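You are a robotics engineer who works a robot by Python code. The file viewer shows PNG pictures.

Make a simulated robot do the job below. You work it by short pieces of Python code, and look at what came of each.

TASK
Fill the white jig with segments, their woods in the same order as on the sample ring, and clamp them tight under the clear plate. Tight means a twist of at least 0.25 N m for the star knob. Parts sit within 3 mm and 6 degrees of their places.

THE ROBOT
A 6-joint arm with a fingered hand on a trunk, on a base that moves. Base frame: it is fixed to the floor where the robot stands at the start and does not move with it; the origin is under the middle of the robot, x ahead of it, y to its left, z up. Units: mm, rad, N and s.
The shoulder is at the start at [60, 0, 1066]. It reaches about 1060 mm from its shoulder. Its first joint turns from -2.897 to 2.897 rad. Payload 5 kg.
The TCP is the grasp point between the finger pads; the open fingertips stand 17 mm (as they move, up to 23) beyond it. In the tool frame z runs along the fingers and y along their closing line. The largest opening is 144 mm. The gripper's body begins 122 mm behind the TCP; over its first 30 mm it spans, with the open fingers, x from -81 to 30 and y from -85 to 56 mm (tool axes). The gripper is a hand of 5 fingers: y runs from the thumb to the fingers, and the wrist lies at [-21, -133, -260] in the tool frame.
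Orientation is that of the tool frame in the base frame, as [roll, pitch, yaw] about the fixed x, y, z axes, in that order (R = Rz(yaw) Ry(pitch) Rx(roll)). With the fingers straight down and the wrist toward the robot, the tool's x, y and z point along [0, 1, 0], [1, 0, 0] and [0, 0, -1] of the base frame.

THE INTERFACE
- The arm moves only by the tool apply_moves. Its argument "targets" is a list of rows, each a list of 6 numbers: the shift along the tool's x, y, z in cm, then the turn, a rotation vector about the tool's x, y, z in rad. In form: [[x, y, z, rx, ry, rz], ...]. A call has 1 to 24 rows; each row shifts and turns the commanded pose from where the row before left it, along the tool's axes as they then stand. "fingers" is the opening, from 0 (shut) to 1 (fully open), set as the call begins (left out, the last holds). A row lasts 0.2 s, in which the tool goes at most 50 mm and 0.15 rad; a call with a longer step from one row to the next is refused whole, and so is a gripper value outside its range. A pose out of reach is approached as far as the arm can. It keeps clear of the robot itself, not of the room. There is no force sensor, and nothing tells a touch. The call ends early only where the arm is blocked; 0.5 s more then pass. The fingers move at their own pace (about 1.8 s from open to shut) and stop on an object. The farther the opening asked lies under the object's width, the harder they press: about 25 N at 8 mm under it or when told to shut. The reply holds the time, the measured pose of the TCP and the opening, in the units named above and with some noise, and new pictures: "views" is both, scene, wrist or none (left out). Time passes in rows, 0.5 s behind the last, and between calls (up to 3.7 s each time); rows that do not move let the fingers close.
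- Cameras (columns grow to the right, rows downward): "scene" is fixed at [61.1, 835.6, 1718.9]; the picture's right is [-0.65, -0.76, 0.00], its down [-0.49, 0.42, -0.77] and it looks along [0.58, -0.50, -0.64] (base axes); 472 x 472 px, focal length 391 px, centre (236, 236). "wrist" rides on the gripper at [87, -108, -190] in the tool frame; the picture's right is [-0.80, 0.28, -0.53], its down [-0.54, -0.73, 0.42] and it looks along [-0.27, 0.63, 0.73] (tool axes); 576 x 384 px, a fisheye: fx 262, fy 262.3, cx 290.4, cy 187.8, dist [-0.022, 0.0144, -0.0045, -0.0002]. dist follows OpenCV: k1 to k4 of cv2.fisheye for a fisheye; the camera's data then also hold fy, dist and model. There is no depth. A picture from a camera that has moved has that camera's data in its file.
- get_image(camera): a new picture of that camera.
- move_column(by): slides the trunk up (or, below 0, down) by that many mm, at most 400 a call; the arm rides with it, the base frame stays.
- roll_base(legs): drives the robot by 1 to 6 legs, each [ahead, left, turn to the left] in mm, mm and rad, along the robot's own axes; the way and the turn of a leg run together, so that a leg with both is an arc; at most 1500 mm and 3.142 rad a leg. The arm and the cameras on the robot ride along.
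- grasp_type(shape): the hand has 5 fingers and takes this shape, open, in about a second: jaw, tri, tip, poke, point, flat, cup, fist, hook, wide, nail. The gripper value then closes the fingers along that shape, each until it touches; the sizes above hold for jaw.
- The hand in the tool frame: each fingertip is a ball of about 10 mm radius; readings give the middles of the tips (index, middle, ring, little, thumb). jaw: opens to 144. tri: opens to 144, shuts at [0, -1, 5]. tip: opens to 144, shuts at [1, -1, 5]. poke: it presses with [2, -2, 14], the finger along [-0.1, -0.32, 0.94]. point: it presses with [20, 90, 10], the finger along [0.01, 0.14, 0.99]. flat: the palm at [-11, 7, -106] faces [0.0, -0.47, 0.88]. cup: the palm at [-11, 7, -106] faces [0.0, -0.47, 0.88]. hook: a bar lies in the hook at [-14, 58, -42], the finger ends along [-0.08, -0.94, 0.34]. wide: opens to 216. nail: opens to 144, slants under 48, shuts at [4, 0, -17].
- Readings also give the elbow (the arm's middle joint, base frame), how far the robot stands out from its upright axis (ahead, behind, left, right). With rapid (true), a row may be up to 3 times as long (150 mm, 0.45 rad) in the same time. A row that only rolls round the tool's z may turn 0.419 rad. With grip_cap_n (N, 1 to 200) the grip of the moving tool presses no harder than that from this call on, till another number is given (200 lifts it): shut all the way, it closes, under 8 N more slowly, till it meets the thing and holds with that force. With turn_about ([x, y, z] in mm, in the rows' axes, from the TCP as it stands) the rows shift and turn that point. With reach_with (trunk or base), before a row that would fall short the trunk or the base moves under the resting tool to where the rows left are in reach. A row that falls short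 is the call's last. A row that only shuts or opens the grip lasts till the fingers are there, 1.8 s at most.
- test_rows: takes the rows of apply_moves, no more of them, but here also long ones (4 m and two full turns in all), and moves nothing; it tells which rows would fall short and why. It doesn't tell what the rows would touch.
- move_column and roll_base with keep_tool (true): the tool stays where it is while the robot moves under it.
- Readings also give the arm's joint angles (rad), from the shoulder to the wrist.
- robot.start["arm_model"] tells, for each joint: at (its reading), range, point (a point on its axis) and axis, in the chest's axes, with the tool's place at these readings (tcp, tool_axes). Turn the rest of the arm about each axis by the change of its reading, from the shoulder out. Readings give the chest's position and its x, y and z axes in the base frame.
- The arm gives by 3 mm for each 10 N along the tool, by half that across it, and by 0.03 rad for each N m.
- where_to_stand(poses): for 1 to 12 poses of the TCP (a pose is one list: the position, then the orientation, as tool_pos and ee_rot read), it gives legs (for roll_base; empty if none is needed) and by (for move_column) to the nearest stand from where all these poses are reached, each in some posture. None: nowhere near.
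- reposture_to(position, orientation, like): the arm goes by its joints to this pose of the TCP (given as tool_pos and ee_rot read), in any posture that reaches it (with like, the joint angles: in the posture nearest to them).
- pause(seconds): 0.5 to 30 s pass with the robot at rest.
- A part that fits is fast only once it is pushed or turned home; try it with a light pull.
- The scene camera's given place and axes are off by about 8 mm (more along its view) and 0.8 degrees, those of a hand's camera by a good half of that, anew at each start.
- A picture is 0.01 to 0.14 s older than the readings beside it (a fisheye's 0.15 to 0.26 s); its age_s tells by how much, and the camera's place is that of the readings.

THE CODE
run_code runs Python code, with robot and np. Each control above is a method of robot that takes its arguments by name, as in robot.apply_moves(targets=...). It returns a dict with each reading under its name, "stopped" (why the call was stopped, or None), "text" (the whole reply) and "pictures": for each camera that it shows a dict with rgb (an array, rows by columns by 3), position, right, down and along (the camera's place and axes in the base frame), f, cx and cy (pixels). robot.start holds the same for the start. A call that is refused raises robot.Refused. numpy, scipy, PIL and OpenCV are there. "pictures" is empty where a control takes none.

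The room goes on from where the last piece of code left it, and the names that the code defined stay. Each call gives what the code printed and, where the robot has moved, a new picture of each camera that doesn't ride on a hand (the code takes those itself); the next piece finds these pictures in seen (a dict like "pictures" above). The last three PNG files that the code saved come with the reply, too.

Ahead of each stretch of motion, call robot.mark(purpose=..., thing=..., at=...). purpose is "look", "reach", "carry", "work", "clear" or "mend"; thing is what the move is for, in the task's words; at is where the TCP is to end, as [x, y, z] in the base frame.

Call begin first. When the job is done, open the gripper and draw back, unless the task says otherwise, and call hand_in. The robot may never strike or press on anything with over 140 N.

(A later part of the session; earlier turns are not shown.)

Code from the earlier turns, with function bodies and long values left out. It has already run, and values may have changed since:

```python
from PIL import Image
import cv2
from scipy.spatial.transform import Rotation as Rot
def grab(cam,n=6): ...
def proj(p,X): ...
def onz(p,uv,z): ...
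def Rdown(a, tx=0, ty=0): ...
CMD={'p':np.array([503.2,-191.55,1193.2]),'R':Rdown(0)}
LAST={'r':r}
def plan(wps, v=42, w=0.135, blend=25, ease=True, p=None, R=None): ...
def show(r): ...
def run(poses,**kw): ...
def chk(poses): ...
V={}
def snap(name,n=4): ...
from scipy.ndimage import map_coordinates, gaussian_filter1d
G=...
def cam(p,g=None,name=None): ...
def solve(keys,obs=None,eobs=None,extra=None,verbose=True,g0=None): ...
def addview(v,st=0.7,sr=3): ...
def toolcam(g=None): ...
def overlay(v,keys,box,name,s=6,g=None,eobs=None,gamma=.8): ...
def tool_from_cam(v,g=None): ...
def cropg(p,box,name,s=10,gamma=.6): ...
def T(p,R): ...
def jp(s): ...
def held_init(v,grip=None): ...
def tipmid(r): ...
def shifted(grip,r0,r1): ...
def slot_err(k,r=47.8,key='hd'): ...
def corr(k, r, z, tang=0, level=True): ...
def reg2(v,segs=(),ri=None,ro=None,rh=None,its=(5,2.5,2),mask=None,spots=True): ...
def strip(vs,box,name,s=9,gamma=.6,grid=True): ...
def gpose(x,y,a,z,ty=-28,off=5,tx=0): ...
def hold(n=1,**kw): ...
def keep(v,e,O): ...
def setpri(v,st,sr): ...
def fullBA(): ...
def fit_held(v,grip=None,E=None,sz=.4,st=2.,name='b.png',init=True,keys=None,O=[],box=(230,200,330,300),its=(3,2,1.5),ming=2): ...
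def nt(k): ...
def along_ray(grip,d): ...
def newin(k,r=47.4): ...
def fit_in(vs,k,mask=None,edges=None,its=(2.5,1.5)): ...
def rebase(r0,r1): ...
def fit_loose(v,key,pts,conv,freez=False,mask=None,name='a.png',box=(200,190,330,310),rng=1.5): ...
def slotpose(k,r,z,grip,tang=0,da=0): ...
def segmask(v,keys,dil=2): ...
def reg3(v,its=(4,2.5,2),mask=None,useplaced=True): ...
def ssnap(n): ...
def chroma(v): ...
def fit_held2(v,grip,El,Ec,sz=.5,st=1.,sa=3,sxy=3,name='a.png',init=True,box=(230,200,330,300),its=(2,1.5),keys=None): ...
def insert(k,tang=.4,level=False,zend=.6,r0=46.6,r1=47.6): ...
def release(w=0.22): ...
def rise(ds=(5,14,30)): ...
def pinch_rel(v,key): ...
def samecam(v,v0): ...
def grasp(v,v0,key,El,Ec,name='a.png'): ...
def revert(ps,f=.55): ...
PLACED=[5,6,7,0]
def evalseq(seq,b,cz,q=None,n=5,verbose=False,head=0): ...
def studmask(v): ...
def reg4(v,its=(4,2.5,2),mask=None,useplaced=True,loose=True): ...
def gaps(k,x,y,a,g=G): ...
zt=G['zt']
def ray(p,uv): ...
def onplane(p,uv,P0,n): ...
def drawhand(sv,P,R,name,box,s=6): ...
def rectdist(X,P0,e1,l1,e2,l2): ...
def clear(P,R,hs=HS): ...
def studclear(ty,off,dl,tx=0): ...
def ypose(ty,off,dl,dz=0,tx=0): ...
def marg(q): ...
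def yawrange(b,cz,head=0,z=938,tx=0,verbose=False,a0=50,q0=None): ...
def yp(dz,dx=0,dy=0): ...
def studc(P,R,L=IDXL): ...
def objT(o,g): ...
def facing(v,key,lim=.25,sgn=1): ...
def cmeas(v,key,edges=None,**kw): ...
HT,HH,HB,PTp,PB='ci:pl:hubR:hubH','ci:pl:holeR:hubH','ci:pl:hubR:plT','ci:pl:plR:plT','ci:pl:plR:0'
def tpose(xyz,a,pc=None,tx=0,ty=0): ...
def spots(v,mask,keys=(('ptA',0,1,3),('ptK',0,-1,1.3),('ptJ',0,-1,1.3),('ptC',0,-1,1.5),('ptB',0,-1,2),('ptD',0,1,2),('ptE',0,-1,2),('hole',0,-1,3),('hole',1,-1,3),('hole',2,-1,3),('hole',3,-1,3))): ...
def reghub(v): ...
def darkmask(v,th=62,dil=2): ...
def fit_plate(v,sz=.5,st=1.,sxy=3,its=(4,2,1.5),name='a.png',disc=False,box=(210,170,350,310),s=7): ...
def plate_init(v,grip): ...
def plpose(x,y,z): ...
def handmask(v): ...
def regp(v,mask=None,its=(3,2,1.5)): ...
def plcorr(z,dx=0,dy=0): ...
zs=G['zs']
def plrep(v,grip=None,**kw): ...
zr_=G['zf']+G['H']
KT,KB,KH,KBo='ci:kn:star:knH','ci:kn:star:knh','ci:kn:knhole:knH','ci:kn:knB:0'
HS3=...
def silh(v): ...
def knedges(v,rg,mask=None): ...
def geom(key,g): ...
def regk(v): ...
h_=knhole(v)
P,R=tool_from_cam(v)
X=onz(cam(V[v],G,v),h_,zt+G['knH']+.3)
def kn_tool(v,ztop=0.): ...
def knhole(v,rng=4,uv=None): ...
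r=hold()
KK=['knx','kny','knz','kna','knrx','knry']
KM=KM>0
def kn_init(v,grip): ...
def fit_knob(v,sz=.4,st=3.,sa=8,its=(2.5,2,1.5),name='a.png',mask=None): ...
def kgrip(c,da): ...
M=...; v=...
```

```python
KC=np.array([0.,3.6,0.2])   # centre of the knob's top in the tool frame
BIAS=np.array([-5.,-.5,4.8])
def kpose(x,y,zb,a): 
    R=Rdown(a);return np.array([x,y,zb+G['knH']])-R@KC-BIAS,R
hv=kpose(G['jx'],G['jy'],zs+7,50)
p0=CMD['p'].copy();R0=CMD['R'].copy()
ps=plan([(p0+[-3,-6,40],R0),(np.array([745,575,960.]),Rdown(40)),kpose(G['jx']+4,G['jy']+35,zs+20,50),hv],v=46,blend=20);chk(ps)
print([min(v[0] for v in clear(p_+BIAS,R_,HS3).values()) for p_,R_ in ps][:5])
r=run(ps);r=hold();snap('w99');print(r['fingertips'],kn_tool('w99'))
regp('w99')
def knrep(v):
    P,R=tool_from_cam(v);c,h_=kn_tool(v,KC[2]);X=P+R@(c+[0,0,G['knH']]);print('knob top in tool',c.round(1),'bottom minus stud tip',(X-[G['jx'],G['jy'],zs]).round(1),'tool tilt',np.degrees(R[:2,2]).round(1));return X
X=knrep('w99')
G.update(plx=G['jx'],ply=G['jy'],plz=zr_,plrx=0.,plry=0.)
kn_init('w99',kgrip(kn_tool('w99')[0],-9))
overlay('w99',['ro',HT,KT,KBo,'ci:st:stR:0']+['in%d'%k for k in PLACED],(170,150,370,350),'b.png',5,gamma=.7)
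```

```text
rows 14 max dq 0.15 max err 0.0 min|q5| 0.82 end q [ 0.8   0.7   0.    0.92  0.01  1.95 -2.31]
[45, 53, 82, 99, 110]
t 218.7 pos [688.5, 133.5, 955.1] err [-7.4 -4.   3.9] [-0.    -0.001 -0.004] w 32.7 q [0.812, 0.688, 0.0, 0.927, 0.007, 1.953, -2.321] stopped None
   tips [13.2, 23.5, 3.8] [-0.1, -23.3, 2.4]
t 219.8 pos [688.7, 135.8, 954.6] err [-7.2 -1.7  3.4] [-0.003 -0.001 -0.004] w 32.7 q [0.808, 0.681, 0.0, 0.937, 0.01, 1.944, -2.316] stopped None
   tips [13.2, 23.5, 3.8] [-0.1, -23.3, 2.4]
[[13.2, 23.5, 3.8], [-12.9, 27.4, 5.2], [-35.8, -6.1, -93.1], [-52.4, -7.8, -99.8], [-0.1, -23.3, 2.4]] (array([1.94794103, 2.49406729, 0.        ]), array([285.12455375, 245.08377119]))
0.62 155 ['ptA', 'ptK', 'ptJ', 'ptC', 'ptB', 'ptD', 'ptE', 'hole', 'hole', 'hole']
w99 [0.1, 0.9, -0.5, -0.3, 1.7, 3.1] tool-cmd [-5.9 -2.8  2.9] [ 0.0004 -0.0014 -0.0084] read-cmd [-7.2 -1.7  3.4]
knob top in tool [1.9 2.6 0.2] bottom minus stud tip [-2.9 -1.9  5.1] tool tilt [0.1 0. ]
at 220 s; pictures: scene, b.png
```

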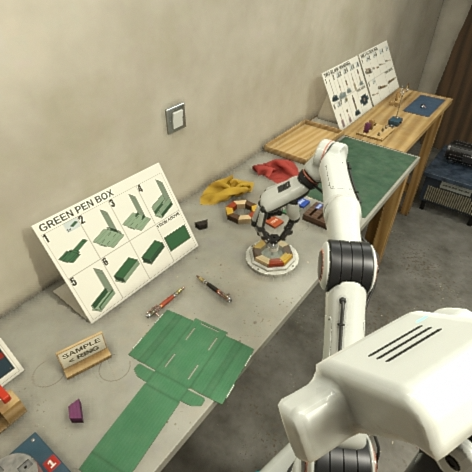

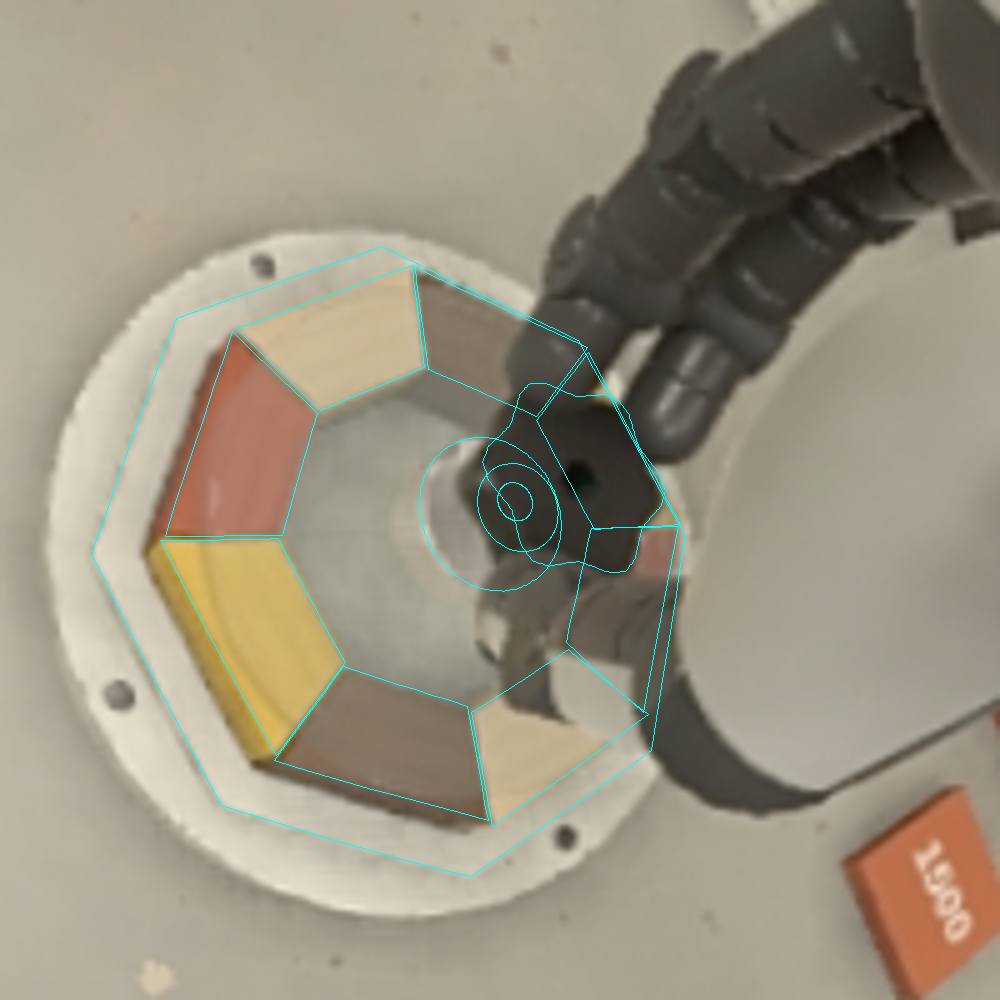

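```python
snap('w99b',12)
strip(['w98','w99b'],(250,205,325,290),'a.png',9,gamma=.45)
print(knhole('w99b'))
kn_init('w99',kgrip(kn_tool('w99')[0],-9));M=fit_knob('w99',name='b.png',sz=1);print(M.round(3))
```

```text
[285.13286831 245.08701658]
rms 0.54 n 27 knx=689.6(0.8) kny=136.6(0.6) knz=931.3(0.9) kna=38.7(1.4) knrx=-3.0(1.8) knry=2.0(1.5)
[[-1.8700e-01  9.8200e-01  7.0000e-03  1.5980e+00]
 [ 9.8000e-01  1.8600e-01  6.3000e-02  1.1260e+00]
 [ 6.1000e-02  1.8000e-02 -9.9800e-01  2.2862e+01]
 [ 0.0000e+00  0.0000e+00  0.0000e+00  1.0000e+00]]
at 220 s; pictures: a.png, b.png
```

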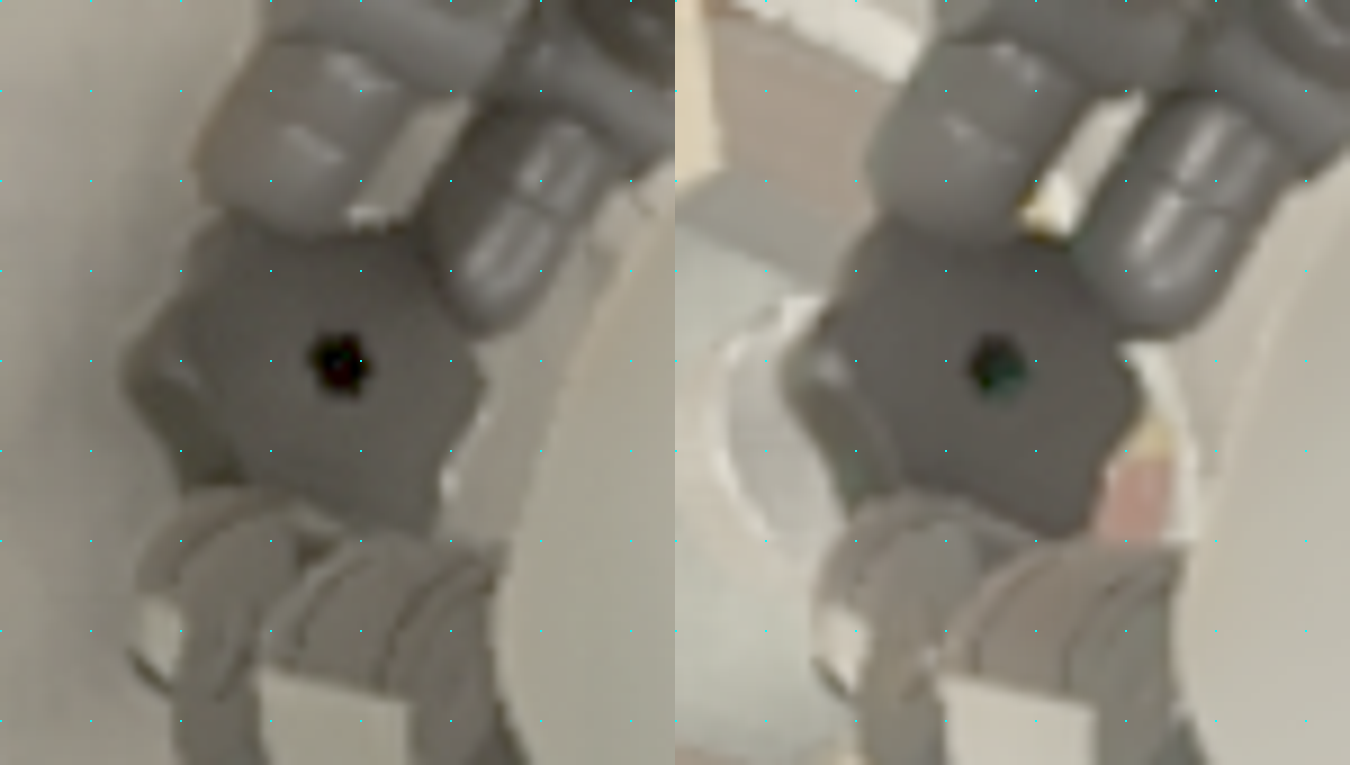

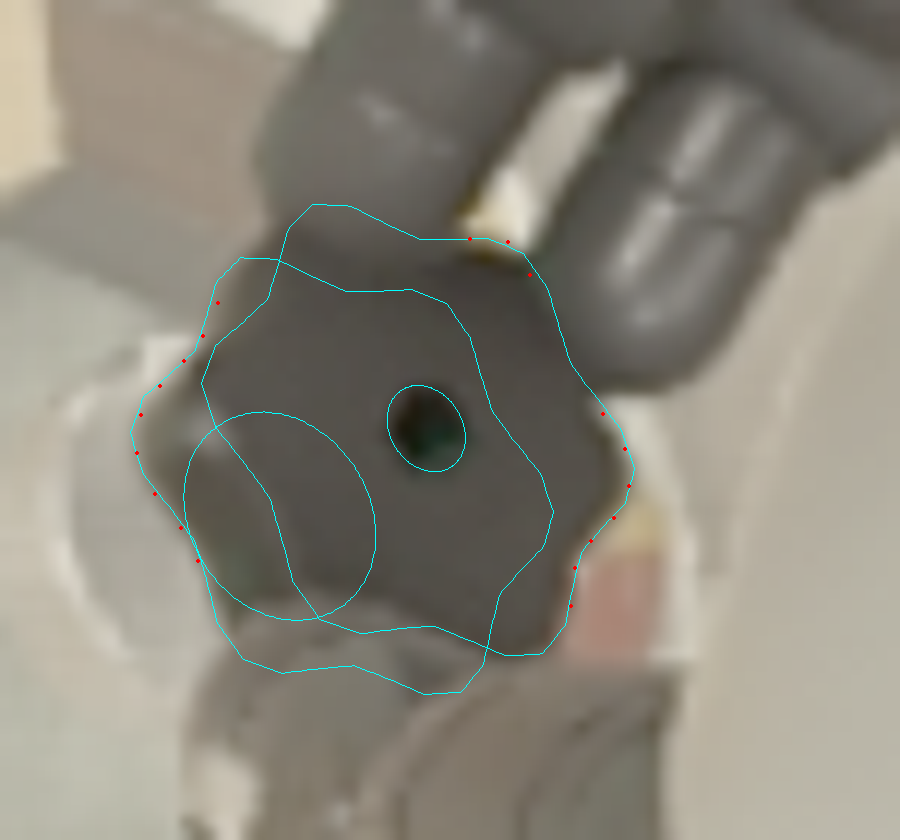

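```python
KBt=np.array([.7,3.3,24.])
P,R=tool_from_cam('w99');X=P+R@KBt;d=np.array([G['jx'],G['jy'],zs])-X;print(d)
MEANERR=np.array([-7,-2.3,4.])
ps=revert([(CMD['p']+[d[0],d[1],d[2]+dz],CMD['R']) for dz in (3.5,2,0,-2.5)])
r=run(ps);r=hold();snap('w100');print(r['fingertips'],kn_tool('w100'))
regp('w100');X=knrep('w100');P,R=tool_from_cam('w100');print(P+R@KBt-[G['jx'],G['jy'],zs])
strip(['w99b','w100'],(250,205,325,290),'a.png',9,gamma=.45)
```

```text
[ 1.54283955  2.12794858 -3.81975816]
t 221.0 pos [689.2, 135.1, 947.4] err [-8.1 -4.9  2.8] [-0.002  0.    -0.004] w 32.4 q [0.805, 0.681, 0.0, 0.949, 0.017, 1.927, -2.313] stopped None
   tips [13.4, 22.9, 3.7] [-0.1, -23.3, 2.4]
t 221.3 pos [689.1, 135.3, 947.4] err [-8.2 -4.7  2.8] [-0.003 -0.001 -0.004] w 32.3 q [0.805, 0.679, 0.0, 0.953, 0.019, 1.925, -2.313] stopped None
   tips [13.4, 22.9, 3.7] [-0.1, -23.3, 2.4]
[[13.4, 22.9, 3.7], [-13.4, 26.4, 4.4], [-35.8, -6.1, -93.1], [-52.4, -7.8, -99.8], [-0.1, -23.3, 2.4]] (array([2.17953918, 1.06918569, 0.        ]), array([284.47241657, 246.27808423]))
0.66 153 ['ptA', 'ptK', 'ptJ', 'ptC', 'ptB', 'ptD', 'ptE', 'hole', 'hole', 'hole']
w100 [-0.2, -0.6, 0.0, 0.3, -0.3, 2.7] tool-cmd [-6.4 -2.8  4. ] [ 0.0008 -0.0017 -0.0084] read-cmd [-8.2 -4.7  2.8]
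knob top in tool [2.1 1.2 0.2] bottom minus stud tip [-3.1 -0.4 -0.5] tool tilt [0.1 0. ]
[-0.63829448  0.31180023 -1.75100333]
at 221 s; pictures: scene, a.png
```

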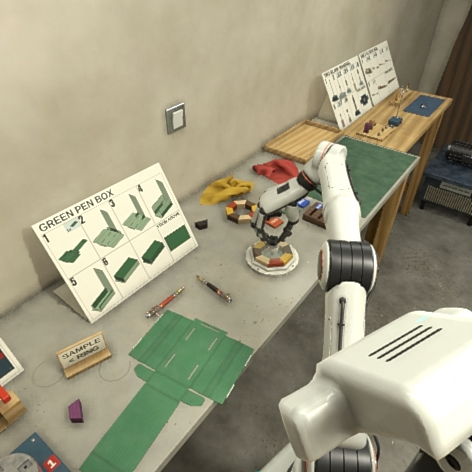

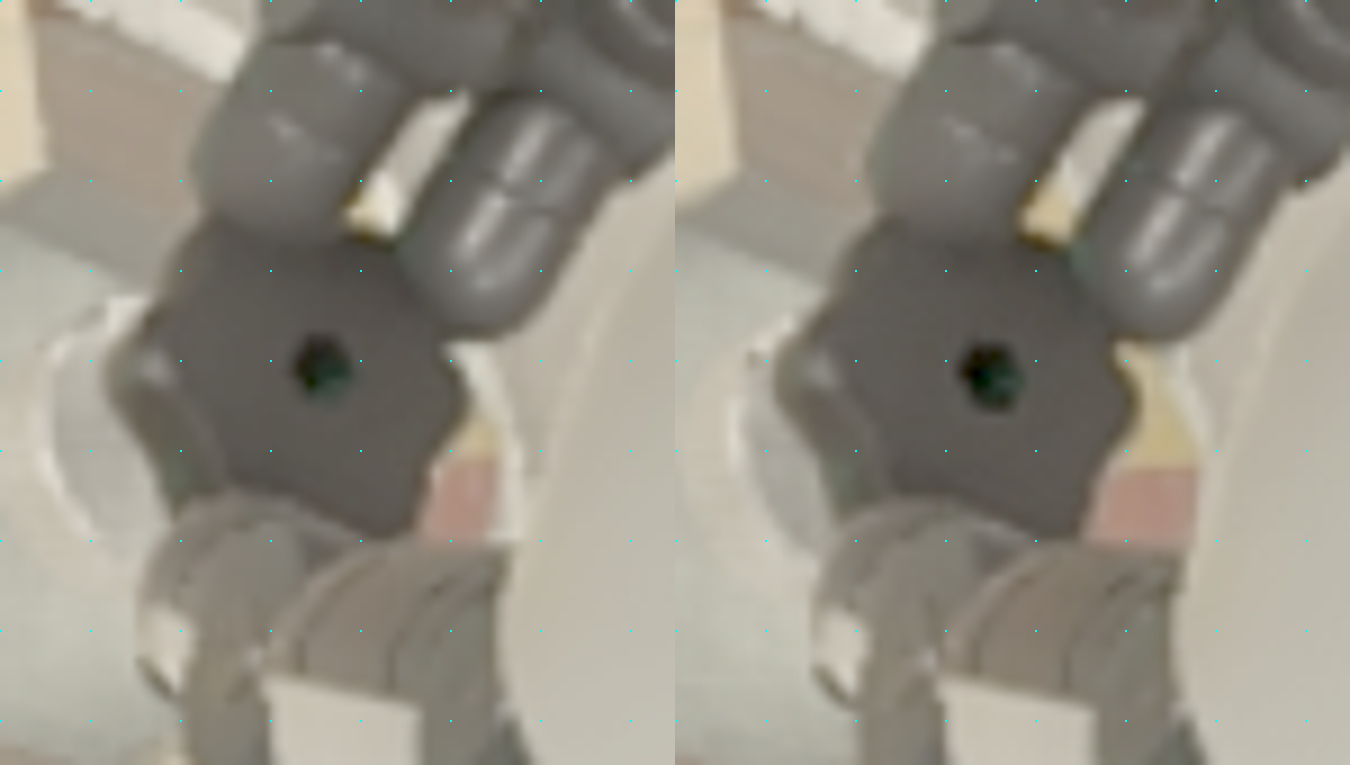

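```python
ssnap('s100');V['s100']=grab('scene',24)
ims=[]
def knpose_ray(v,ztop):
    P,R=tool_from_cam(v);c,h_=kn_tool(v,ztop);X=P+R@c;return dict(knx=X[0],kny=X[1],knz=X[2]-G['knH'],knrx=0.,knry=0.)
cropg(V['s100'],(255,222,290,262),'a.png',14,gamma=.7);ims.append(Image.open('a.png').copy())
for zt_ in (0.2,4.4):
    g=dict(G);g.update(knpose_ray('w100',zt_));overlay('s100',[KT,KB,KBo,HT],(255,222,290,262),'a.png',14,g=g,gamma=.7);ims.append(Image.open('a.png').copy())
o=Image.new('RGB',(490*3,560))
for i,im in enumerate(ims): o.paste(im,(i*490,0))
o.save('a.png')
strip(['w97','w100'],(262,215,312,275),'b.png',13,gamma=.4,grid=False)
```

```text
at 221 s; pictures: a.png, b.png
```

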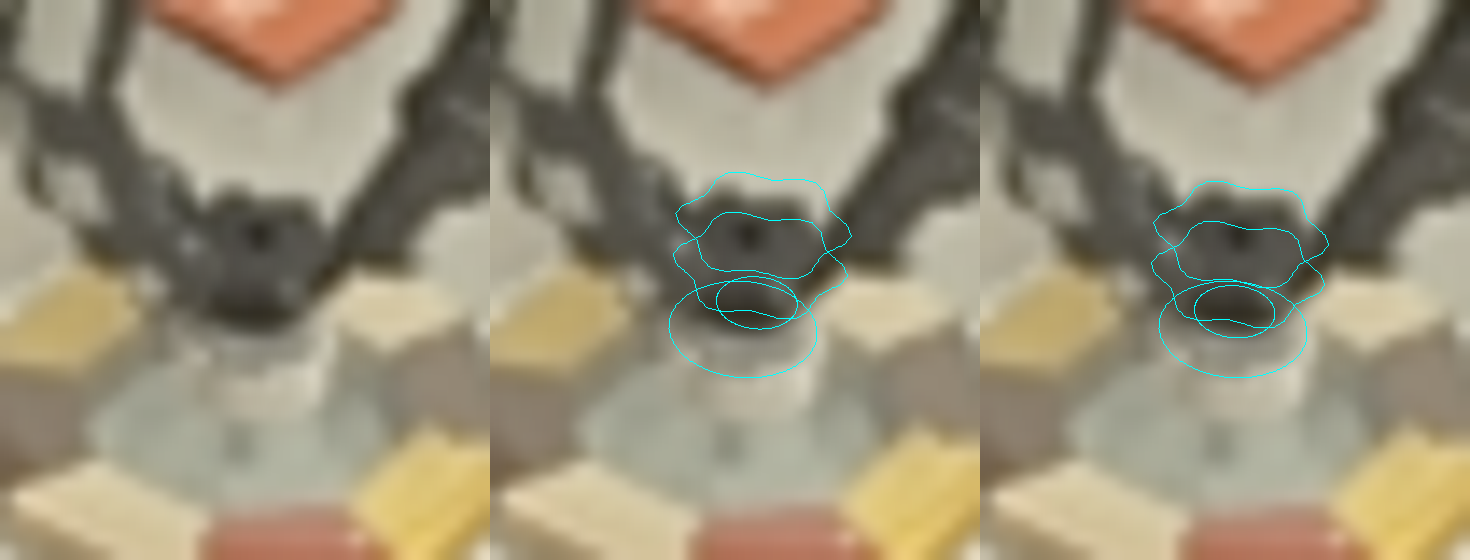

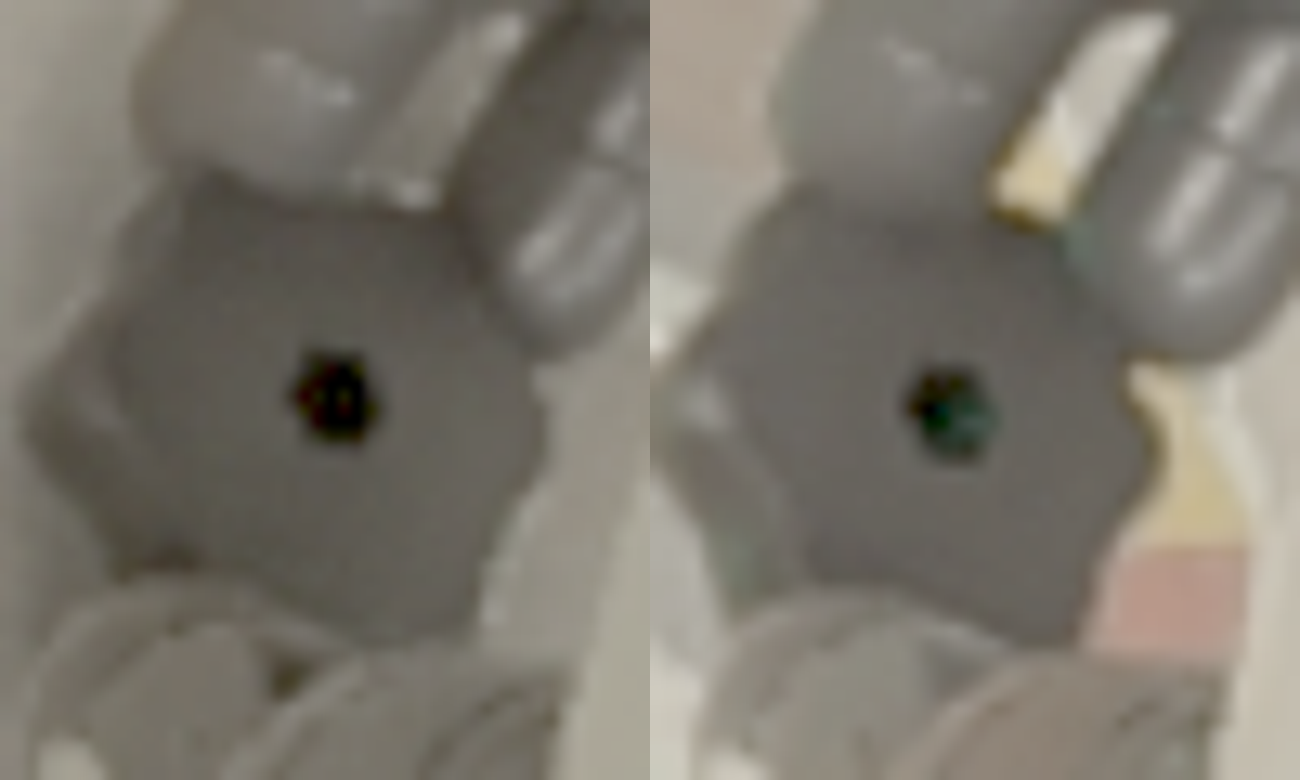

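```python
KA=np.array([.2,3.6,0.])
def head(R): return np.degrees(np.arctan2(R[1,1],R[0,1]))
def turn(deg,d=(0,0,0),step=.148):
    p0,R0=CMD['p'].copy(),CMD['R'].copy();c=p0+R0@KA;n=int(np.ceil(abs(np.radians(deg))/step));out=[]
    for i in range(1,n+1):
        Q=Rot.from_euler('z',deg*i/n,degrees=True).as_matrix();out.append((c+Q@(p0-c)+np.array(d)*i/n,Q@R0))
    return out
def knstate(v,reg=True):
    if reg: regp(v)
    P,R=tool_from_cam(v);p=cam(V[v],G,v);ax=np.array([G['jx'],G['jy']])
    h_=knhole(v,uv=proj(p,np.r_[ax,G.get('ktop',944.)]));d=ray(p,h_);o=p['position'];t=(ax-o[:2])@d[:2]/(d[:2]@d[:2]);X=o+t*d
    G['ktop']=X[2];c=R.T@(np.r_[ax,X[2]]-P)
    print('a %.1f knob top z %.1f (gap to hub %.1f) miss %.1f | stud axis in tool'%(head(R),X[2],X[2]-G['knH']-zr_-G['hubH'],np.linalg.norm(X[:2]-ax)),c.round(1));return c
knstate('w100',False)
robot.mark(purpose='work',thing='star knob',at=[693,143,944])
ps=turn(-60,(-.5,-1.6,-2.5));chk(ps)
r=run(ps);r=hold();snap('w101');print(r['fingertips']);knstate('w101')
strip(['w100','w101'],(250,205,325,290),'a.png',9,gamma=.45)
```

```text
a 49.5 knob top z 943.9 (gap to hub 5.1) miss 0.2 | stud axis in tool [-0.   3.5  4.6]
rows 8 max dq 0.2 max err 0.0 min|q5| 0.91 end q [ 0.72  0.27  0.    1.58  0.22  0.91 -1.03]
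t 223.3 pos [687.5, 138.2, 949.0] err [-7.9 -3.5  6.9] [ 0.008 -0.005 -0.005] w 31.4 q [0.742, 0.257, 0.0, 1.58, 0.23, 0.929, -1.051] stopped None
   tips [13.0, 23.3, 4.4] [0.6, -23.8, 3.7]
t 223.5 pos [687.5, 138.2, 949.0] err [-7.9 -3.5  6.9] [ 0.004 -0.006 -0.004] w 31.4 q [0.742, 0.255, 0.0, 1.58, 0.23, 0.925, -1.051] stopped None
   tips [13.0, 23.3, 4.4] [0.6, -23.8, 3.7]
[[13.0, 23.3, 4.4], [-13.7, 25.8, 3.4], [-35.8, -6.1, -93.1], [-52.4, -7.8, -99.8], [0.6, -23.8, 3.7]]
0.64 155 ['ptA', 'ptJ', 'ptB', 'ptD', 'ptE', 'hole', 'hole', 'hole']
w101 [-1.3, -2.0, -0.4, -1.9, 2.7, 0.1] tool-cmd [-5.2 -0.8  6.5] [ 0.0035 -0.0063 -0.0085] read-cmd [-7.9 -3.5  6.9]
a -10.5 knob top z 943.4 (gap to hub 4.5) miss 0.4 | stud axis in tool [-0.5  3.1  5.2]
at 224 s; pictures: scene, a.png
```

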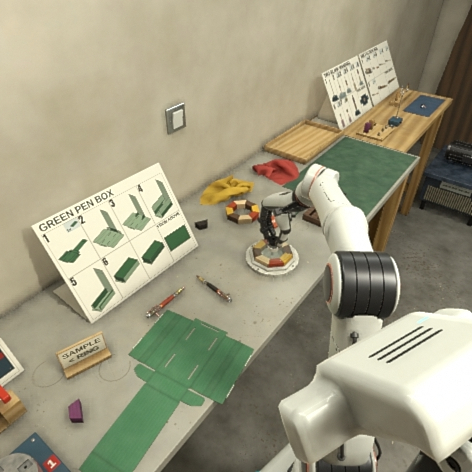

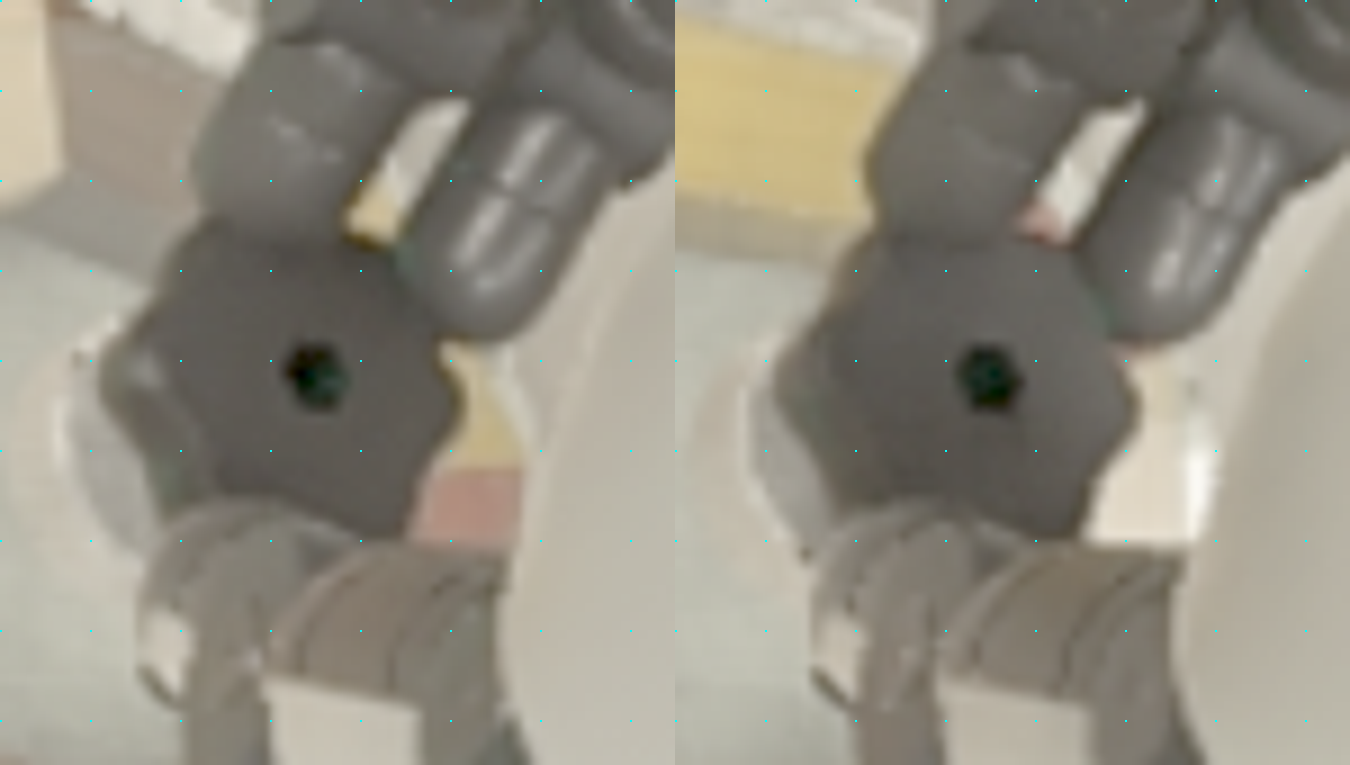

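```python
ps=turn(-60,(0,0,0));chk(ps)
r=run(ps);r=hold();snap('w102');print(r['fingertips']);knstate('w102')
c=R.T@np.zeros(3)
ps=turn(-60,(0,0,0));chk(ps)
strip(['w101','w102'],(250,205,325,290),'a.png',9,gamma=.45)
```

```text
rows 8 max dq 0.27 max err 0.0 min|q5| 0.73 end q [ 0.46  0.25  0.    1.6  -0.84  1.02  0.77]
t 225.5 pos [690.8, 142.3, 948.6] err [-6.8 -2.3  6.5] [-0.005 -0.008 -0.008] w 31.6 q [0.475, 0.223, 0.0, 1.623, -0.845, 1.016, 0.768] stopped None
   tips [12.4, 24.7, 5.2] [0.5, -24.3, 3.0]
t 225.8 pos [690.9, 142.2, 948.6] err [-6.7 -2.4  6.5] [-0.003 -0.002 -0.01 ] w 31.6 q [0.475, 0.229, 0.0, 1.614, -0.841, 1.026, 0.756] stopped None
   tips [12.4, 24.7, 5.2] [0.5, -24.3, 3.0]
[[12.4, 24.7, 5.2], [-13.7, 25.8, 3.4], [-35.8, -6.1, -93.1], [-52.4, -7.8, -99.8], [0.5, -24.3, 3.0]]
0.78 157 ['ptJ', 'ptC', 'ptB', 'ptE', 'hole', 'hole']
w102 [-1.3, 0.3, -0.5, 6.5, 4.6, 1.4] tool-cmd [-4.7 -0.8  6.3] [-0.0107 -0.004  -0.0093] read-cmd [-6.7 -2.4  6.5]
a -70.5 knob top z 942.8 (gap to hub 3.9) miss 0.6 | stud axis in tool [-1.   3.8  5.6]
rows 8 max dq 0.15 max err 0.0 min|q5| 1.13 end q [ 0.37  0.66  0.    1.01 -1.32  2.08  1.19]
at 226 s; pictures: scene, a.png
```

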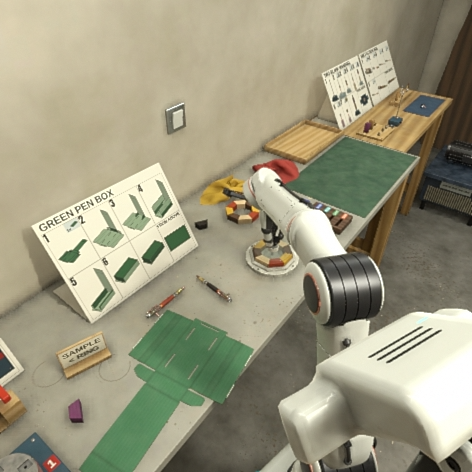

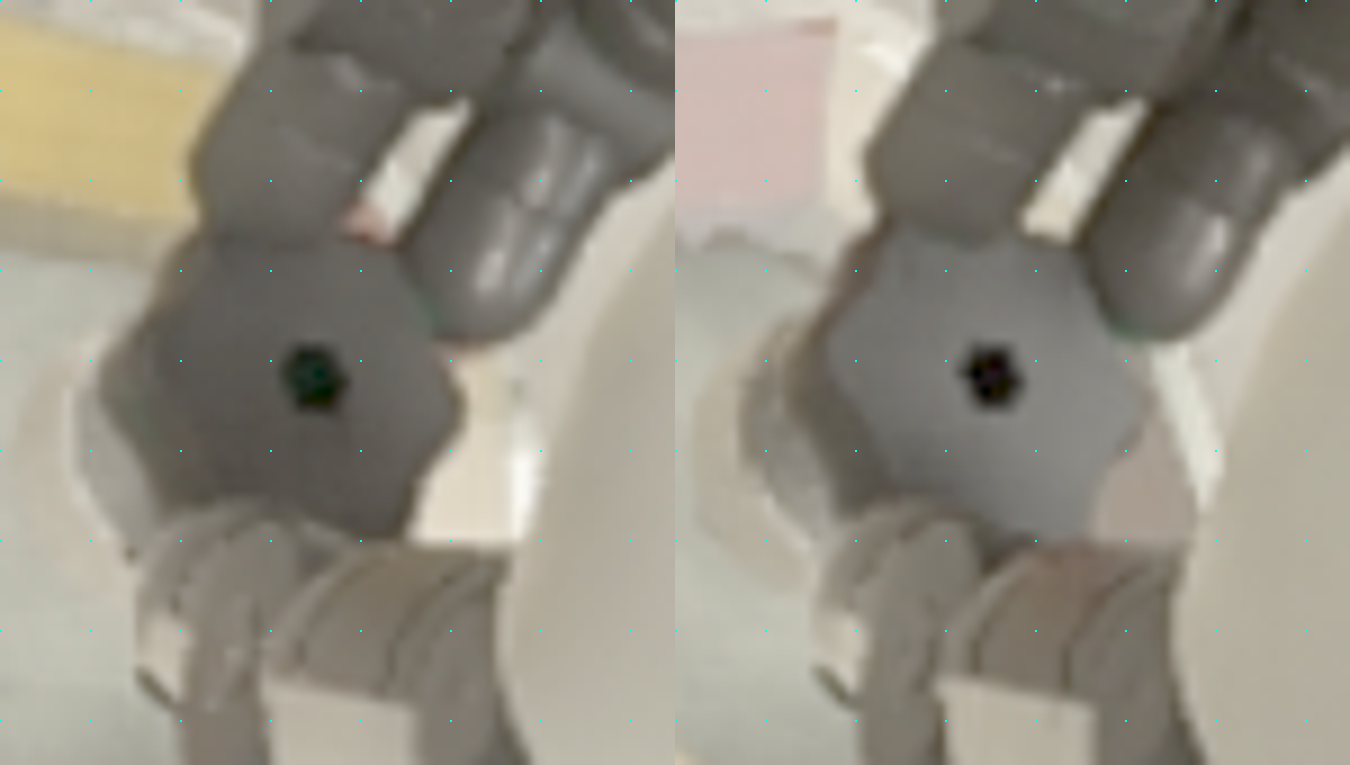

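```python
ps=turn(-60,(0,0,-.3))
r=run(ps);r=hold();snap('w103');print(r['fingertips']);knstate('w103')
strip(['w102','w103'],(250,205,325,290),'a.png',9,gamma=.45)
ssnap('s103');cropg(V['s103'],(245,222,300,277),'b.png',14,gamma=.7)
```

```text
t 227.7 pos [694.0, 141.9, 948.5] err [-7.2 -2.3  6.7] [-0.002  0.002 -0.009] w 31.6 q [0.382, 0.632, 0.0, 1.031, -1.325, 2.086, 1.182] stopped None
   tips [12.0, 24.8, 4.6] [0.5, -24.3, 3.0]
t 228.0 pos [694.0, 141.9, 948.5] err [-7.2 -2.3  6.7] [-0.001  0.002 -0.007] w 31.6 q [0.382, 0.634, 0.0, 1.028, -1.325, 2.087, 1.178] stopped None
   tips [12.0, 24.8, 4.6] [0.5, -24.3, 3.0]
[[12.0, 24.8, 4.6], [-13.7, 25.8, 3.4], [-35.8, -6.1, -93.1], [-52.4, -7.8, -99.8], [0.5, -24.3, 3.0]]
0.93 143 ['ptK', 'ptC', 'hole', 'hole', 'hole']
w103 [-0.6, -0.5, -1.5, 2.9, 1.8, 3.2] tool-cmd [-4.6 -1.1  7. ] [-0.0066  0.005  -0.0106] read-cmd [-7.2 -2.3  6.7]
a -130.6 knob top z 940.2 (gap to hub 1.4) miss 1.1 | stud axis in tool [-0.5  4.6  8.5]
at 228 s; pictures: scene, a.png, b.png
```

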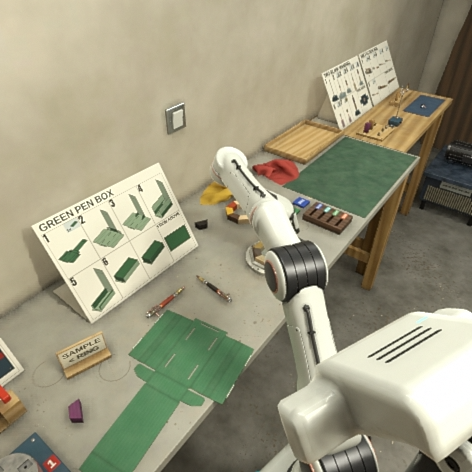

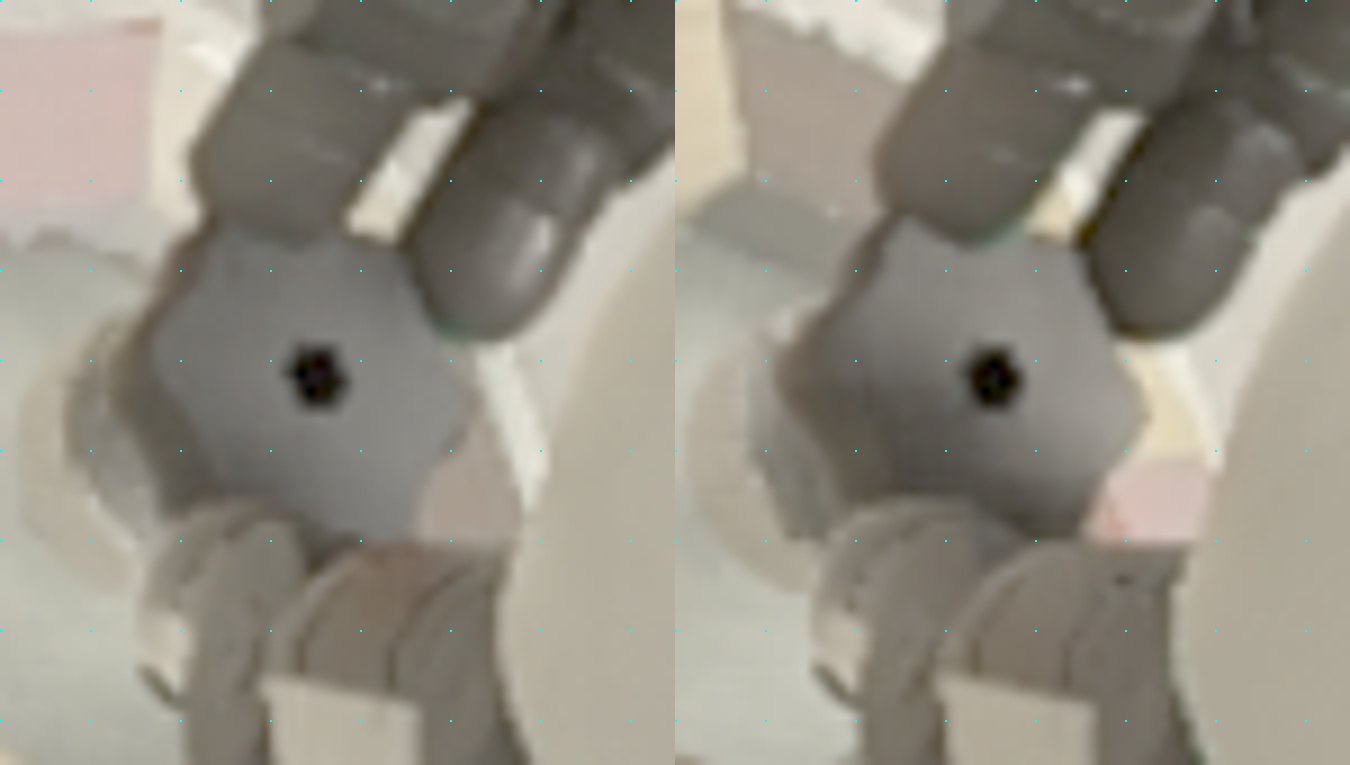

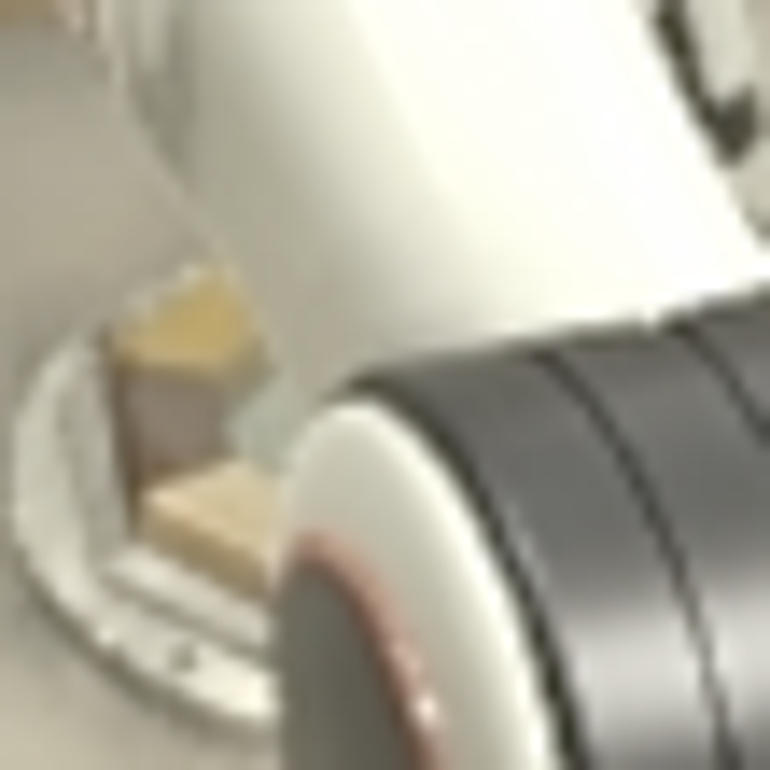

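```python
def roll(deg,step,fingers=None,dz=0.,lead=1,dzrow=0.,ease=True):
    # rows that roll about the knob's axis; lead: rows at rest first, so that the fingers get there
    tot=-np.radians(deg);c_=abs(tot)/step
    if ease: n=int(np.ceil(c_+.9));w=np.ones(n);w[0]=.55;w[-1]=.5
    else: n=int(np.ceil(c_));w=np.ones(n)
    rows=[[0.]*6]*lead+([[0,0,-dz/10,0,0,0]] if dz else [])+[[0,0,-dzrow/10*x/w.sum(),0,0,float(tot*x/w.sum())] for x in w]
    kw={} if fingers is None else dict(fingers=fingers)
    r=robot.apply_moves(targets=rows,turn_about=[float(x) for x in KA],**kw);LAST['r']=r
    p0,R0=CMD['p'],CMD['R'];c=p0+R0@KA;Q=Rot.from_euler('z',deg,degrees=True).as_matrix()
    CMD['p']=c+Q@(p0-c)+[0,0,dz+dzrow];CMD['R']=Q@R0;show(r)
    if r['stopped']: print(r['text'])
    return r
robot.mark(purpose='work',thing='star knob',at=[690,137,940])
try:
    r=roll(180,.26,fingers=.45,dz=-5.5)
except robot.Refused as ex: print('refused',ex)
snap('w104');print(r['fingertips'])
strip(['w104'],(230,190,345,300),'a.png',8,gamma=.5)
```

```text
t 232.9 pos [691.8, 137.1, 941.3] err [-5.  -1.3  5. ] [-0.002 -0.003 -0.008] w 66.3 q [0.805, 0.677, 0.0, 0.976, 0.033, 1.897, -2.309] stopped None
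   tips [11.4, 41.5, 4.9] [0.2, -42.5, 3.7]
[[11.4, 41.5, 4.9], [-13.4, 43.1, 5.2], [-35.5, -9.7, -79.3], [-52.1, -11.7, -88.4], [0.2, -42.5, 3.7]]
at 233 s; pictures: scene, a.png
```

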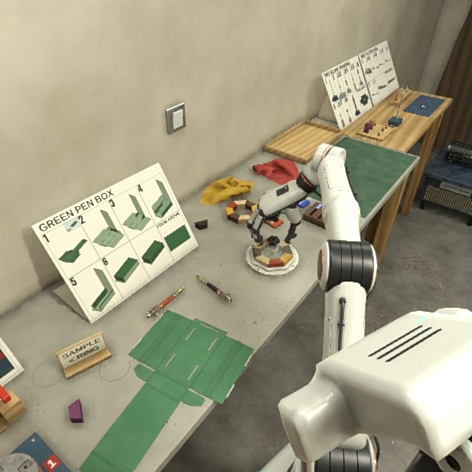

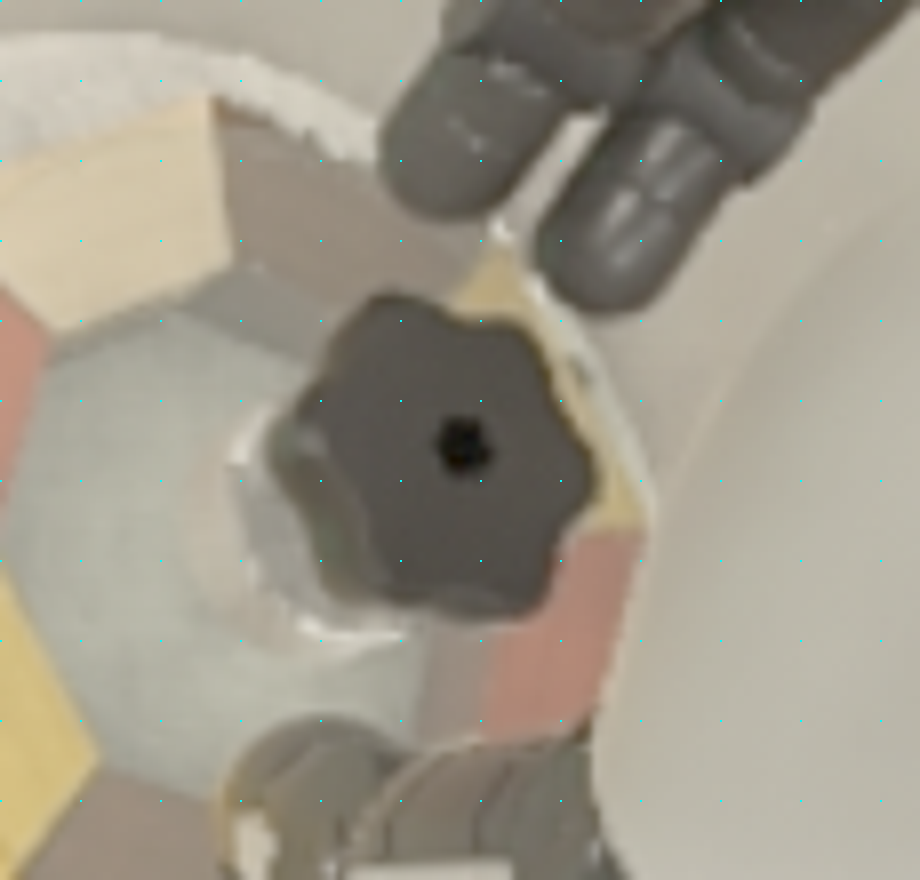

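```python
HMO=np.zeros((384,576),np.uint8)
cv2.fillPoly(HMO,[np.array([(274,208),(283,185),(305,160),(360,120),(576,200),(576,384),(330,340),(295,312),(256,305),(255,283),(268,277),(302,280),(302,270),(300,230),(282,220)],np.int32)],1)
cv2.circle(HMO,(283,247),25,1,-1);HMO=HMO>0
def knopen(v,name='a.png'):
    regp(v,HMO);c=knstate(v,False)
    P,R=tool_from_cam(v);G.update(knx=G['jx'],kny=G['jy'],knz=G['ktop']-G['knH'],knrx=0.,knry=0.)
    best=[]
    im=cv2.GaussianBlur(V[v]['rgb'].astype(np.float32).mean(2),(0,0),.7);p=cam(V[v],G,v);h_=knhole(v,uv=proj(p,geom('knc',G)[0]));X=onz(p,h_,G['ktop']);G['knx'],G['kny']=X[:2]
    for a_ in range(0,60,3):
        G['kna']=a_;ia,ib=silh(v);sc_=0
        for key,idx in((KT,ia),(KB,ib)):
            uv=proj(p,geom(key,G))[idx];cc=proj(p,geom(key,G).mean(0));n=(uv-cc)/np.linalg.norm(uv-cc,axis=1)[:,None]
            f=lambda q:map_coordinates(im,[q[:,1],q[:,0]],order=1);sc_+=np.clip(f(uv+n)-f(uv-n),0,60).mean()
        best.append(sc_)
    G['kna']=3.*int(np.argmax(best))
    for rg in(2,1.5):
        e=knedges(v,rg);solve(['kna'],[],e,verbose=False)
    print('lobe angle %.1f, to hand %.1f'%(G['kna']%60,(G['kna']-head(R)+30)%60-30))
    overlay(v,[KT,KB,HT],(245,210,325,285),name,9,gamma=.6,eobs=e)
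knopen('w104')
```

```text
0.74 139 ['ptA', 'ptK', 'ptJ', 'ptC', 'ptB', 'ptD', 'ptE', 'hole', 'hole', 'hole']
w104 [0.7, -0.3, -0.7, 0.2, 1.7, 0.7] tool-cmd [-4.6 -0.3  5.1] [-0.0015 -0.0036 -0.0099] read-cmd [-5.  -1.3  5. ]
a 49.4 knob top z 943.6 (gap to hub 4.8) miss 0.3 | stud axis in tool [ 0.4  2.  -2.3]
lobe angle 38.4, to hand -11.1
at 233 s; pictures: a.png
```

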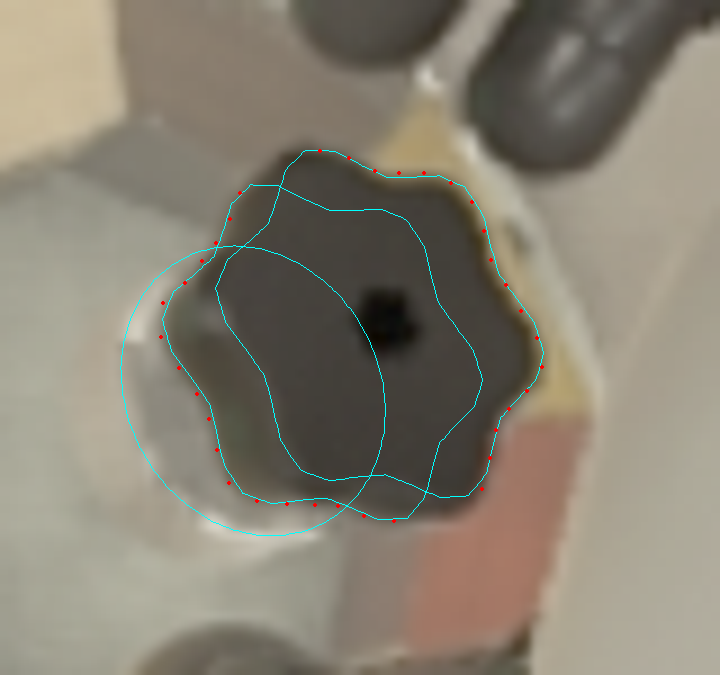

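```python
c=CMD['p']+CMD['R']@KA;off=np.array([G['jx'],G['jy'],0])-np.array([c[0]-4.8,c[1]-.7,0]);print(off)
def stroke(deg=-180,shift=(0,0,0),dz=-.6,f=.15):
    ps=[(CMD['p'].copy(),CMD['R'].copy())]+turn(deg,np.array(shift)+[0,0,dz],step=.149)
    return run(ps,fingers=f)
r=stroke(shift=off);snap('w105');print(r['fingertips'])
r=roll(180,.26,fingers=.45);snap('w106');knopen('w106')
strip(['w105'],(250,205,325,290),'b.png',9,gamma=.45)
```

```text
[-0.97822559 -0.75942054  0.        ]
t 238.8 pos [692.3, 140.7, 940.5] err [-7.9 -2.7  4.8] [ 0.     0.003 -0.01 ] w 31.2 q [0.384, 0.628, 0.0, 1.054, -1.306, 2.058, 1.206] stopped None
   tips [13.2, 24.5, 5.1] [1.2, -26.0, 2.7]
[[13.2, 24.5, 5.1], [-12.6, 23.6, 4.6], [-35.3, -6.9, -93.1], [-51.9, -8.2, -100.0], [1.2, -26.0, 2.7]]
t 243.6 pos [691.8, 137.1, 943.0] err [-4.1 -0.5  7.3] [-0.003 -0.008 -0.004] w 64.1 q [0.805, 0.677, 0.0, 0.97, 0.033, 1.901, -2.314] stopped None
   tips [11.5, 43.3, 5.3] [0.0, -44.0, 4.1]
0.81 137 ['ptA', 'ptK', 'ptJ', 'ptC', 'ptB', 'ptD', 'ptE', 'hole', 'hole', 'hole']
w106 [-1.8, -3.3, 1.3, -14.4, 13.2, 16.8] tool-cmd [-3.7 -0.6  6.4] [-0.0036 -0.0087 -0.0309] read-cmd [-4.1 -0.5  7.3]
a 48.2 knob top z 942.9 (gap to hub 4.0) miss 0.1 | stud axis in tool [ 1.   2.7 -0.8]
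lobe angle 36.1, to hand -12.2
at 244 s; pictures: scene, a.png, b.png
```

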